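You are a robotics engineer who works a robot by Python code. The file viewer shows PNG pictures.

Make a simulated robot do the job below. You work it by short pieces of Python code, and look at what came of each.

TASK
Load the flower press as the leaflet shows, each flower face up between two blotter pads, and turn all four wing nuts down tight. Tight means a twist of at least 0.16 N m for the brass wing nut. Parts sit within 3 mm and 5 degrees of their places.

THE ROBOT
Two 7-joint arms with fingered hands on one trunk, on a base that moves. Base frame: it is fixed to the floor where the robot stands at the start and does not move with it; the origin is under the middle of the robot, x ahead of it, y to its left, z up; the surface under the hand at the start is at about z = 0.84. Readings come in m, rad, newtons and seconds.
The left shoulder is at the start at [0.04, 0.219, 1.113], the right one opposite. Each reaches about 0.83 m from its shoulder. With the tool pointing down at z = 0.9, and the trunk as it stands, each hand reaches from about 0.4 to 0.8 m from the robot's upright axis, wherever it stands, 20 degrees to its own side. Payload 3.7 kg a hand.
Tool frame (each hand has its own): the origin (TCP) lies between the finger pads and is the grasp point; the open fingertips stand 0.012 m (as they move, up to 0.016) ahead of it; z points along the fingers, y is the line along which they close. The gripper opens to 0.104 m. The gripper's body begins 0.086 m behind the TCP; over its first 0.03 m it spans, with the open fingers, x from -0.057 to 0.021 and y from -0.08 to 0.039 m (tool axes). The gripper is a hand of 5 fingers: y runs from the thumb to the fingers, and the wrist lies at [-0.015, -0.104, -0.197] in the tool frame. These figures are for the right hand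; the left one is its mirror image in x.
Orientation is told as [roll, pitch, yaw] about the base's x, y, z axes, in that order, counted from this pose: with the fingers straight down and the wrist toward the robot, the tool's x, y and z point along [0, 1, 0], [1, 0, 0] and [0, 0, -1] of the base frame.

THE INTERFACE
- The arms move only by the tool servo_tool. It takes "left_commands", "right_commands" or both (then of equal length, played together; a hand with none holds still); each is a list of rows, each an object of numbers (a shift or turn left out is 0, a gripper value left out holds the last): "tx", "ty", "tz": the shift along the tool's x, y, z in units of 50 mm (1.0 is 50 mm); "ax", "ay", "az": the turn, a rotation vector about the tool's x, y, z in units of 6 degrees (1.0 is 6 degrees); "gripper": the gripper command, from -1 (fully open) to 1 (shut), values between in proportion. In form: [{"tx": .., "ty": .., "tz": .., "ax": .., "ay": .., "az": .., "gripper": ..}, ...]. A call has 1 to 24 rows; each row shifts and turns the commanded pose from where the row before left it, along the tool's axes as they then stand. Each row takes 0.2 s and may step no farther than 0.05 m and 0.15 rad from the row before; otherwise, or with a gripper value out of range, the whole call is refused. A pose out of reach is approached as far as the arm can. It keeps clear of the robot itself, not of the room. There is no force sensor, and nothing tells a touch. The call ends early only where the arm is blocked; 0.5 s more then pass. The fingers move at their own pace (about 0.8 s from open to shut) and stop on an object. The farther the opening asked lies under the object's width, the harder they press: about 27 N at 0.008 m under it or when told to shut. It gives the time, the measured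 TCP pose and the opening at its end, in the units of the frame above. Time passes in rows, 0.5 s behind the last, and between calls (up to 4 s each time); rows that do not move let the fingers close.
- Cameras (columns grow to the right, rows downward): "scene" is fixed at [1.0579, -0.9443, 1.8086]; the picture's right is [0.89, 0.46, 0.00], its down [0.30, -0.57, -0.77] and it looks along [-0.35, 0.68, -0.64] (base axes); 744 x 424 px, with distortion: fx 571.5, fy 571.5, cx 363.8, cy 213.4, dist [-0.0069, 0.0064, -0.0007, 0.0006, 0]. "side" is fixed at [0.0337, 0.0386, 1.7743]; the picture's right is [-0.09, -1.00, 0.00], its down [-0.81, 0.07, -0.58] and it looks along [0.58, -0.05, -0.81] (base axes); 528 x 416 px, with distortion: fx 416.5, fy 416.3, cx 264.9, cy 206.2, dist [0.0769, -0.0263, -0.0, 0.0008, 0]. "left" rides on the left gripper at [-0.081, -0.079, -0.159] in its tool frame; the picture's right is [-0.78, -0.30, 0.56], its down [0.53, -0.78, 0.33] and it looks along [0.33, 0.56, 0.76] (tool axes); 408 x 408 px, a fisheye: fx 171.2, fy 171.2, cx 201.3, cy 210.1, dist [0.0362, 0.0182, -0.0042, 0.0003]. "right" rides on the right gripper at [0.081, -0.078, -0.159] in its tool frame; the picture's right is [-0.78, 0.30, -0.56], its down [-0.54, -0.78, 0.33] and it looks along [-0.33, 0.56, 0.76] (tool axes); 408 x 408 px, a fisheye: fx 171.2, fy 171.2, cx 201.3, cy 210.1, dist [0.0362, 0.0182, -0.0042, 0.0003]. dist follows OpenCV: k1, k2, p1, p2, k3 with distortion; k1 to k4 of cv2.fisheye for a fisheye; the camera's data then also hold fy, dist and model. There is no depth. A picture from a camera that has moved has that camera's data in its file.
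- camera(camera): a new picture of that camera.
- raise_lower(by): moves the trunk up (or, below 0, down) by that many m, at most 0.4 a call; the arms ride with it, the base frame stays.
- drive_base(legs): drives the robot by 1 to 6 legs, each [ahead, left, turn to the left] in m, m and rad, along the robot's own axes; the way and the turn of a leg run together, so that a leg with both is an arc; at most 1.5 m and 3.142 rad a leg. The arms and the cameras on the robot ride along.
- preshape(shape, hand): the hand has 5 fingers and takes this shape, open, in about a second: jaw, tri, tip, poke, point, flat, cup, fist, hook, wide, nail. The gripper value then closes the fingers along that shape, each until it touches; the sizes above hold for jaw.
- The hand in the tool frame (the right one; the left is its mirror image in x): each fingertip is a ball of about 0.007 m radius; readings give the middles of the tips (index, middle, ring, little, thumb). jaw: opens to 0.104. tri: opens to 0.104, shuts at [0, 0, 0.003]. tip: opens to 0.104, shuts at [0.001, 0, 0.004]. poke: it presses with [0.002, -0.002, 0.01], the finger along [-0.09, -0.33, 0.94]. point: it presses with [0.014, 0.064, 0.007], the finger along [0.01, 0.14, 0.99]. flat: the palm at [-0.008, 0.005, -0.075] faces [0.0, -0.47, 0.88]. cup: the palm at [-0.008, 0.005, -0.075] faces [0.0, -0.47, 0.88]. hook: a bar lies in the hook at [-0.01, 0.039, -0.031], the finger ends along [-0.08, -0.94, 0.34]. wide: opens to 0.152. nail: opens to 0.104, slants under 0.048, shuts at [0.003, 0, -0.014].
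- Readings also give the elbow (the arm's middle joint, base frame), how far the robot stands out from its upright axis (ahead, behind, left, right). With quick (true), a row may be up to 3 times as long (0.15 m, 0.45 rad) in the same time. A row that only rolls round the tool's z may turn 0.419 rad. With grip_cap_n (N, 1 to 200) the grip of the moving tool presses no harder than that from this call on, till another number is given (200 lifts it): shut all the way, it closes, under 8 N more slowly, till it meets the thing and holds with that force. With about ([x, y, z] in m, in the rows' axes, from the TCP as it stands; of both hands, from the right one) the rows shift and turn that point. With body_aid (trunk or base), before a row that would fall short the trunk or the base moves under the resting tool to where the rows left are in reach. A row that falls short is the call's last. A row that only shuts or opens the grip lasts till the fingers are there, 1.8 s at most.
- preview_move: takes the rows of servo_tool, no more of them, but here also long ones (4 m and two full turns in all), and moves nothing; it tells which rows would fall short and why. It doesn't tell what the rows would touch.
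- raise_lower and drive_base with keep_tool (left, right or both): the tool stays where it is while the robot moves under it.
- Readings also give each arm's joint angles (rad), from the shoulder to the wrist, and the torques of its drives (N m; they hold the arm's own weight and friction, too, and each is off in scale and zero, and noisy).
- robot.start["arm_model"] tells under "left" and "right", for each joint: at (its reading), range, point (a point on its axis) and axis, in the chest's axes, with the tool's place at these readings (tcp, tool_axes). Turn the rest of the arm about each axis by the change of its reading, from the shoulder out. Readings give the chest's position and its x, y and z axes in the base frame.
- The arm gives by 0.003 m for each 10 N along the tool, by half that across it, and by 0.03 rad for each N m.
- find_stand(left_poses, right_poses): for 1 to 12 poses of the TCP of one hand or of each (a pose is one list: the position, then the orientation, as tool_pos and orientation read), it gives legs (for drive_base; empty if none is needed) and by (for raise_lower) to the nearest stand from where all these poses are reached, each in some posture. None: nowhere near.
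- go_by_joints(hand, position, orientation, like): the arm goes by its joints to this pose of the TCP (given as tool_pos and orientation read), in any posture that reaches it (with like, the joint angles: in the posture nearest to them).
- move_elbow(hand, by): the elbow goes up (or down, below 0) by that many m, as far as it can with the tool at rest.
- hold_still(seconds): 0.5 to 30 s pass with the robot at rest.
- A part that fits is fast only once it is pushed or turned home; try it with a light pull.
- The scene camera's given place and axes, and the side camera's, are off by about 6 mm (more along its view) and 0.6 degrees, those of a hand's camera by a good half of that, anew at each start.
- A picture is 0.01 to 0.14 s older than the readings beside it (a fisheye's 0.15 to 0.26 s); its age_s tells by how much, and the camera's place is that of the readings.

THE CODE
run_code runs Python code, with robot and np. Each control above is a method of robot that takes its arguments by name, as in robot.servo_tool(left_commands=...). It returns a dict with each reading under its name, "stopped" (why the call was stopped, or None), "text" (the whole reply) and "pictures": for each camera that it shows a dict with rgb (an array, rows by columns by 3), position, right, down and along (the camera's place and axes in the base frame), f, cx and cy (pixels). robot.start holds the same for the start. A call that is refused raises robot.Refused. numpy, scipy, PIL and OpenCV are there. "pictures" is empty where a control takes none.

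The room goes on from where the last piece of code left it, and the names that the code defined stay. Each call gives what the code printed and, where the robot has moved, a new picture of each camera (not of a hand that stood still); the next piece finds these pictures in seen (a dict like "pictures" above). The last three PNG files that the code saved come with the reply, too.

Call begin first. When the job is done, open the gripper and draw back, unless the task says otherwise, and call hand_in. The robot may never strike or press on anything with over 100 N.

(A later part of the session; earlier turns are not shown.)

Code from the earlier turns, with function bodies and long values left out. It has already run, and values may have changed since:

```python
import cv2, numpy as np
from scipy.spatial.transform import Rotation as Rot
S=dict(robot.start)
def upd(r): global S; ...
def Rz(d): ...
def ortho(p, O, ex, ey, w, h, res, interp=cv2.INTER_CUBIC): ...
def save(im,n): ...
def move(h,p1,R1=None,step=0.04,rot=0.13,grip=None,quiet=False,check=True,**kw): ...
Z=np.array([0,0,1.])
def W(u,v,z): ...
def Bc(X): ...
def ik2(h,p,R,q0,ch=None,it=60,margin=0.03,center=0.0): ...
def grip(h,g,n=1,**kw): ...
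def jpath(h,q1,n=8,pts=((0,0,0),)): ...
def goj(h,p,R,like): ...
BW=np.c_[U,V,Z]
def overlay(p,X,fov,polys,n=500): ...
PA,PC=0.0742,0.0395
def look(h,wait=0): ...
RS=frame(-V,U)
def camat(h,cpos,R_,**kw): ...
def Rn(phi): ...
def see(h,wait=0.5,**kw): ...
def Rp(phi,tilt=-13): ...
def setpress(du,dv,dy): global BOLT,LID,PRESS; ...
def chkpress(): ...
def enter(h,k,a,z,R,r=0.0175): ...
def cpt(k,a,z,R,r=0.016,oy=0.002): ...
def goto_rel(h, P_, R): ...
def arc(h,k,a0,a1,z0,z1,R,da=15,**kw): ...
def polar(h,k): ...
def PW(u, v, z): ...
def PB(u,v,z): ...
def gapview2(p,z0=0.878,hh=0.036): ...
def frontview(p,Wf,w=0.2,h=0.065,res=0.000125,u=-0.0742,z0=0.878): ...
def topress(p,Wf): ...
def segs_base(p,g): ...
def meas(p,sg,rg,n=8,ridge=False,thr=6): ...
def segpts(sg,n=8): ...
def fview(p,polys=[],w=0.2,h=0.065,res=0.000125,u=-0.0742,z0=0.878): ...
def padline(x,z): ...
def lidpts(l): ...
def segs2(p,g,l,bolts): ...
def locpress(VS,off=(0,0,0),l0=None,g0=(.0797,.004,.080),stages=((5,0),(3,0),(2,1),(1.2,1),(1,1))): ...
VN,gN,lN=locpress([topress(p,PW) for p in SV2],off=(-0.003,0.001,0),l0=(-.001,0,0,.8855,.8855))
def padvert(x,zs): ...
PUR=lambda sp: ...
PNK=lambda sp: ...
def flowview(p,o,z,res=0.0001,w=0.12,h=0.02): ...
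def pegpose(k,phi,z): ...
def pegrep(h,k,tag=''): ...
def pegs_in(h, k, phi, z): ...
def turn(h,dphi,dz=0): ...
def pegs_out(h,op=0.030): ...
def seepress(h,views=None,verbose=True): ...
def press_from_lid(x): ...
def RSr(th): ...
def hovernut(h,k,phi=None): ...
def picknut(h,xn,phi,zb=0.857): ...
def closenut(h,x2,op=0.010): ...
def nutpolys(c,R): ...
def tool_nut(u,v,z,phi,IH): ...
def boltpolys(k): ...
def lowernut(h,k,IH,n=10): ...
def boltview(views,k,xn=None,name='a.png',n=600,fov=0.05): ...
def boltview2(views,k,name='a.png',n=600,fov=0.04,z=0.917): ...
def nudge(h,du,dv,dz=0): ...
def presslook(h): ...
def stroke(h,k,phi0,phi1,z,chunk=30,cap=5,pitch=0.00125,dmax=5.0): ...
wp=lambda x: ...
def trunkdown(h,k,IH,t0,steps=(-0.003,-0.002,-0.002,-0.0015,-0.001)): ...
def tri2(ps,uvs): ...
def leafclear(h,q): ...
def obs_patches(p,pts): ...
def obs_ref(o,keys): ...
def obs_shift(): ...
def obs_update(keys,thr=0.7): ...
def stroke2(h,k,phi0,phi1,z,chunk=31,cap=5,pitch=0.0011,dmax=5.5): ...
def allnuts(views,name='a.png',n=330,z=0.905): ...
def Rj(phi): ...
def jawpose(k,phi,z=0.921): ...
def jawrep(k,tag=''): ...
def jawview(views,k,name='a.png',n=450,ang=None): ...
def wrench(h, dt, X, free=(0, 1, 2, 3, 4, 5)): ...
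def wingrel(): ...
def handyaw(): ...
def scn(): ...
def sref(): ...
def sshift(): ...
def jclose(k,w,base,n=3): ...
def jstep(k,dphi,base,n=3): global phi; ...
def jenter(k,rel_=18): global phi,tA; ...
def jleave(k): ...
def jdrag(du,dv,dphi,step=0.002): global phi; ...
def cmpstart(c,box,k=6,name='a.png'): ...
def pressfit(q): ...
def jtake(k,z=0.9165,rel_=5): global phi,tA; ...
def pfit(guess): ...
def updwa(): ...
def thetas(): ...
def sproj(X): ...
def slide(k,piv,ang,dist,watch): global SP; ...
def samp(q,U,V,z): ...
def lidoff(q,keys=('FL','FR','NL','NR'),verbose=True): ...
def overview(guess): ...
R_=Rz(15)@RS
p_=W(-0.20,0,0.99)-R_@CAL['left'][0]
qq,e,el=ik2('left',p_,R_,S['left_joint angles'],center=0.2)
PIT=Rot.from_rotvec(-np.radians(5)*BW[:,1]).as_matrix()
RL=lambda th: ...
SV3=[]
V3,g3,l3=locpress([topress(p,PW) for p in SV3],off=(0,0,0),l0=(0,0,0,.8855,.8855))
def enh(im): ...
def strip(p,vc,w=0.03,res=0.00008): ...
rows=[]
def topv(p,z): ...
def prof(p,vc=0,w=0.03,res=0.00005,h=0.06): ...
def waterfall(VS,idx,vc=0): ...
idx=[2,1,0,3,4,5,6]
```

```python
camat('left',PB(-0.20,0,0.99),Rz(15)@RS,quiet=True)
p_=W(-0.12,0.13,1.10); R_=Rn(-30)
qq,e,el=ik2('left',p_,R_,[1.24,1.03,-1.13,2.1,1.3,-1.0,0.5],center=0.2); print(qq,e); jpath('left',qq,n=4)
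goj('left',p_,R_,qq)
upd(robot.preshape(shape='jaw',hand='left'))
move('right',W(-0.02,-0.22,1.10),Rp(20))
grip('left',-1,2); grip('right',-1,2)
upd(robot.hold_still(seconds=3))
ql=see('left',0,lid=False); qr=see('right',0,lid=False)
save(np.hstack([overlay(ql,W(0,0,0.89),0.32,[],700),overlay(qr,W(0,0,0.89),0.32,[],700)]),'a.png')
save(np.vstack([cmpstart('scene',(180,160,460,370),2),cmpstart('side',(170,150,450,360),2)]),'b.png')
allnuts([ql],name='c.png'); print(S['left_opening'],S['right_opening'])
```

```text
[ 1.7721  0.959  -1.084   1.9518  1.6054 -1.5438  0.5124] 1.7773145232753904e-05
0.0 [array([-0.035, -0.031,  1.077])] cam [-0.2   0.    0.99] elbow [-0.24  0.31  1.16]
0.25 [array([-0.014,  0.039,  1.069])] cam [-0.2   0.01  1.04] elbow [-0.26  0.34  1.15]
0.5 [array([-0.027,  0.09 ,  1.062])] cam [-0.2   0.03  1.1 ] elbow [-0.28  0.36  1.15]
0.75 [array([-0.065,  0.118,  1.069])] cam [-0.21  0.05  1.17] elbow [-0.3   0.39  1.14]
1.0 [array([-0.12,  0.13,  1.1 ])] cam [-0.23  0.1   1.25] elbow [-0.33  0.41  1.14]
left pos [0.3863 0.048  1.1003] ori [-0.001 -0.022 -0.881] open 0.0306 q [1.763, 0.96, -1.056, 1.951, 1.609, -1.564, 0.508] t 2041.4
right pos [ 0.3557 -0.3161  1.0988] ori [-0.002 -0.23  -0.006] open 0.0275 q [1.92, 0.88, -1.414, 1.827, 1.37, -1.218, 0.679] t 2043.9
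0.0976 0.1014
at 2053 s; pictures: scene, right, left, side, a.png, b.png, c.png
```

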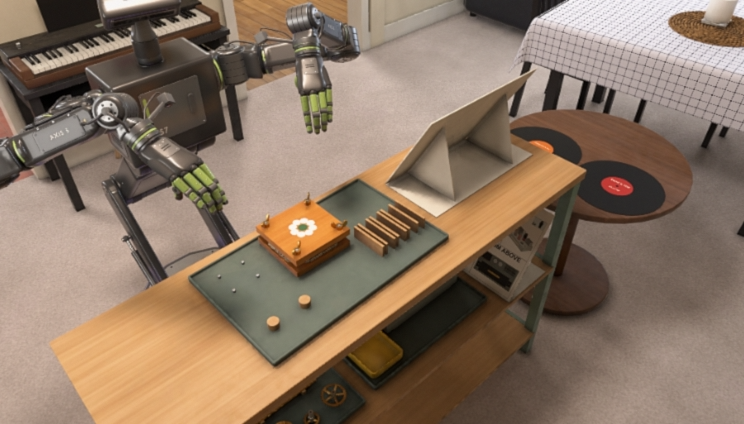

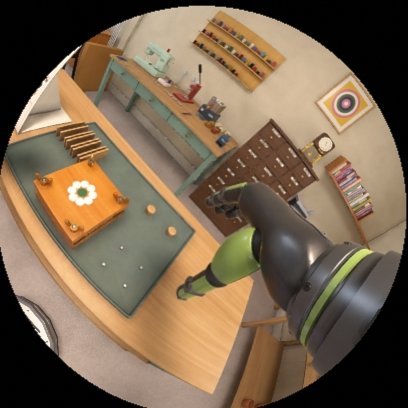

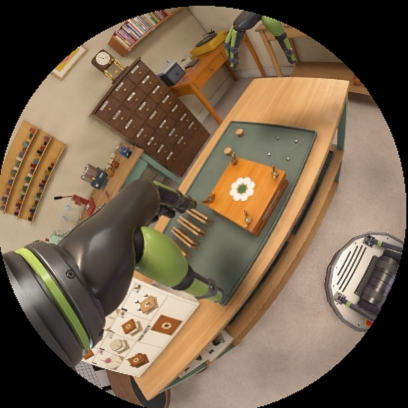

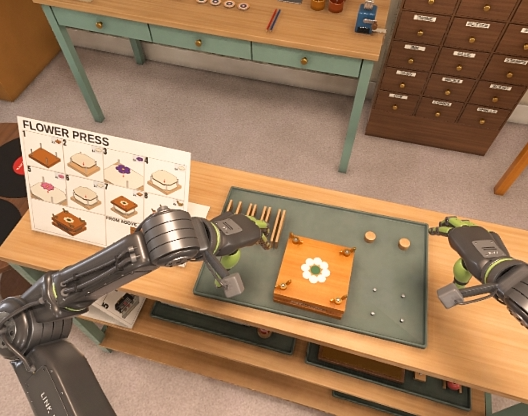

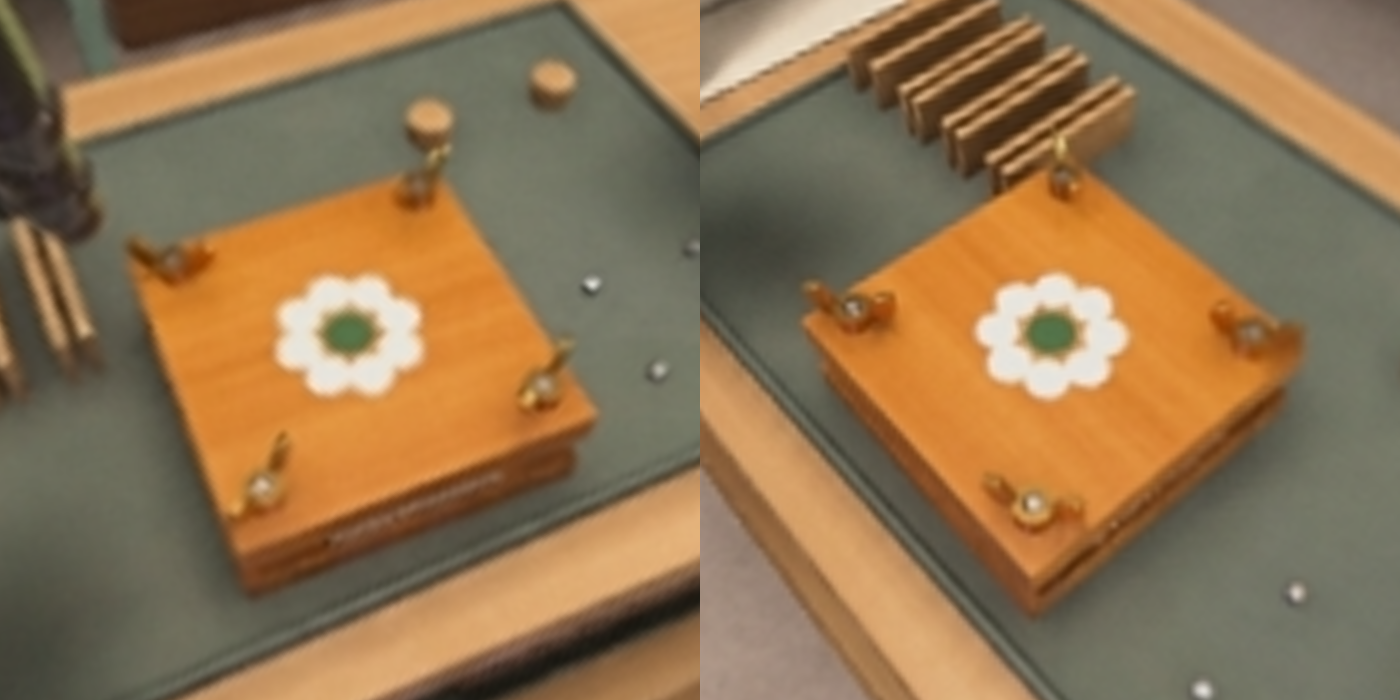

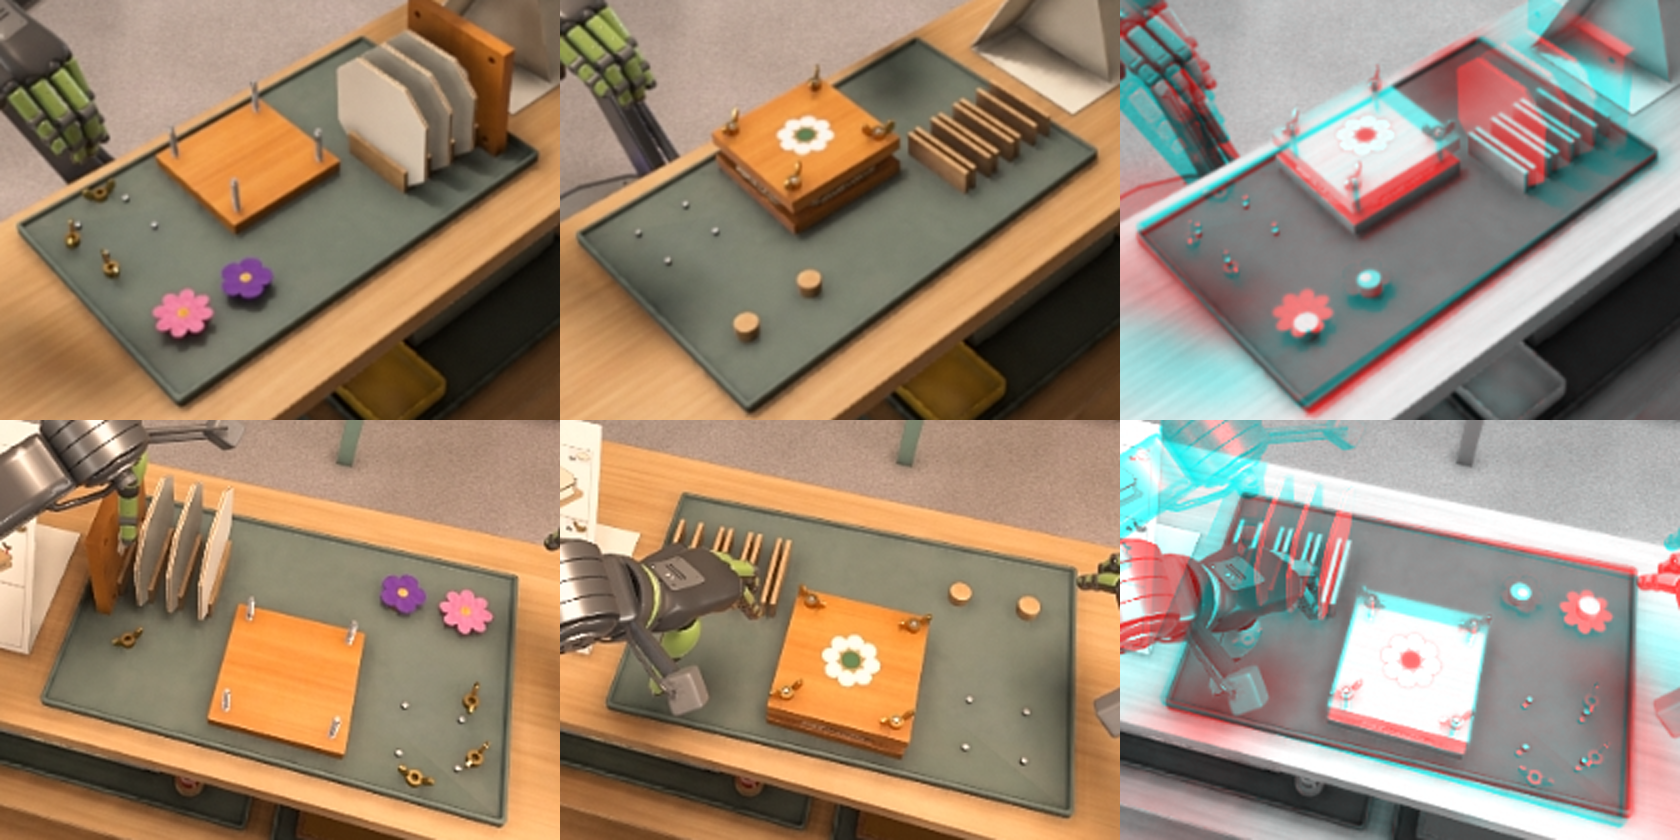

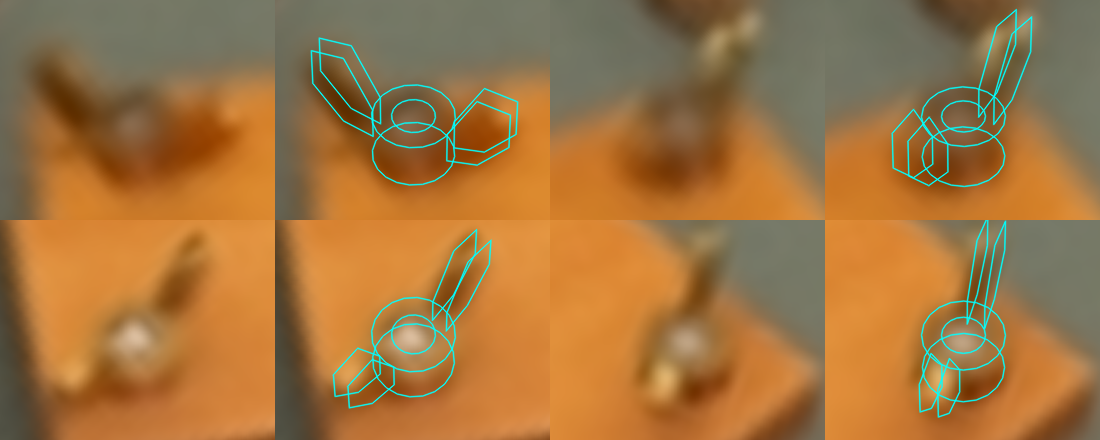

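Request:
hand_in()

```text
Handed in.
```

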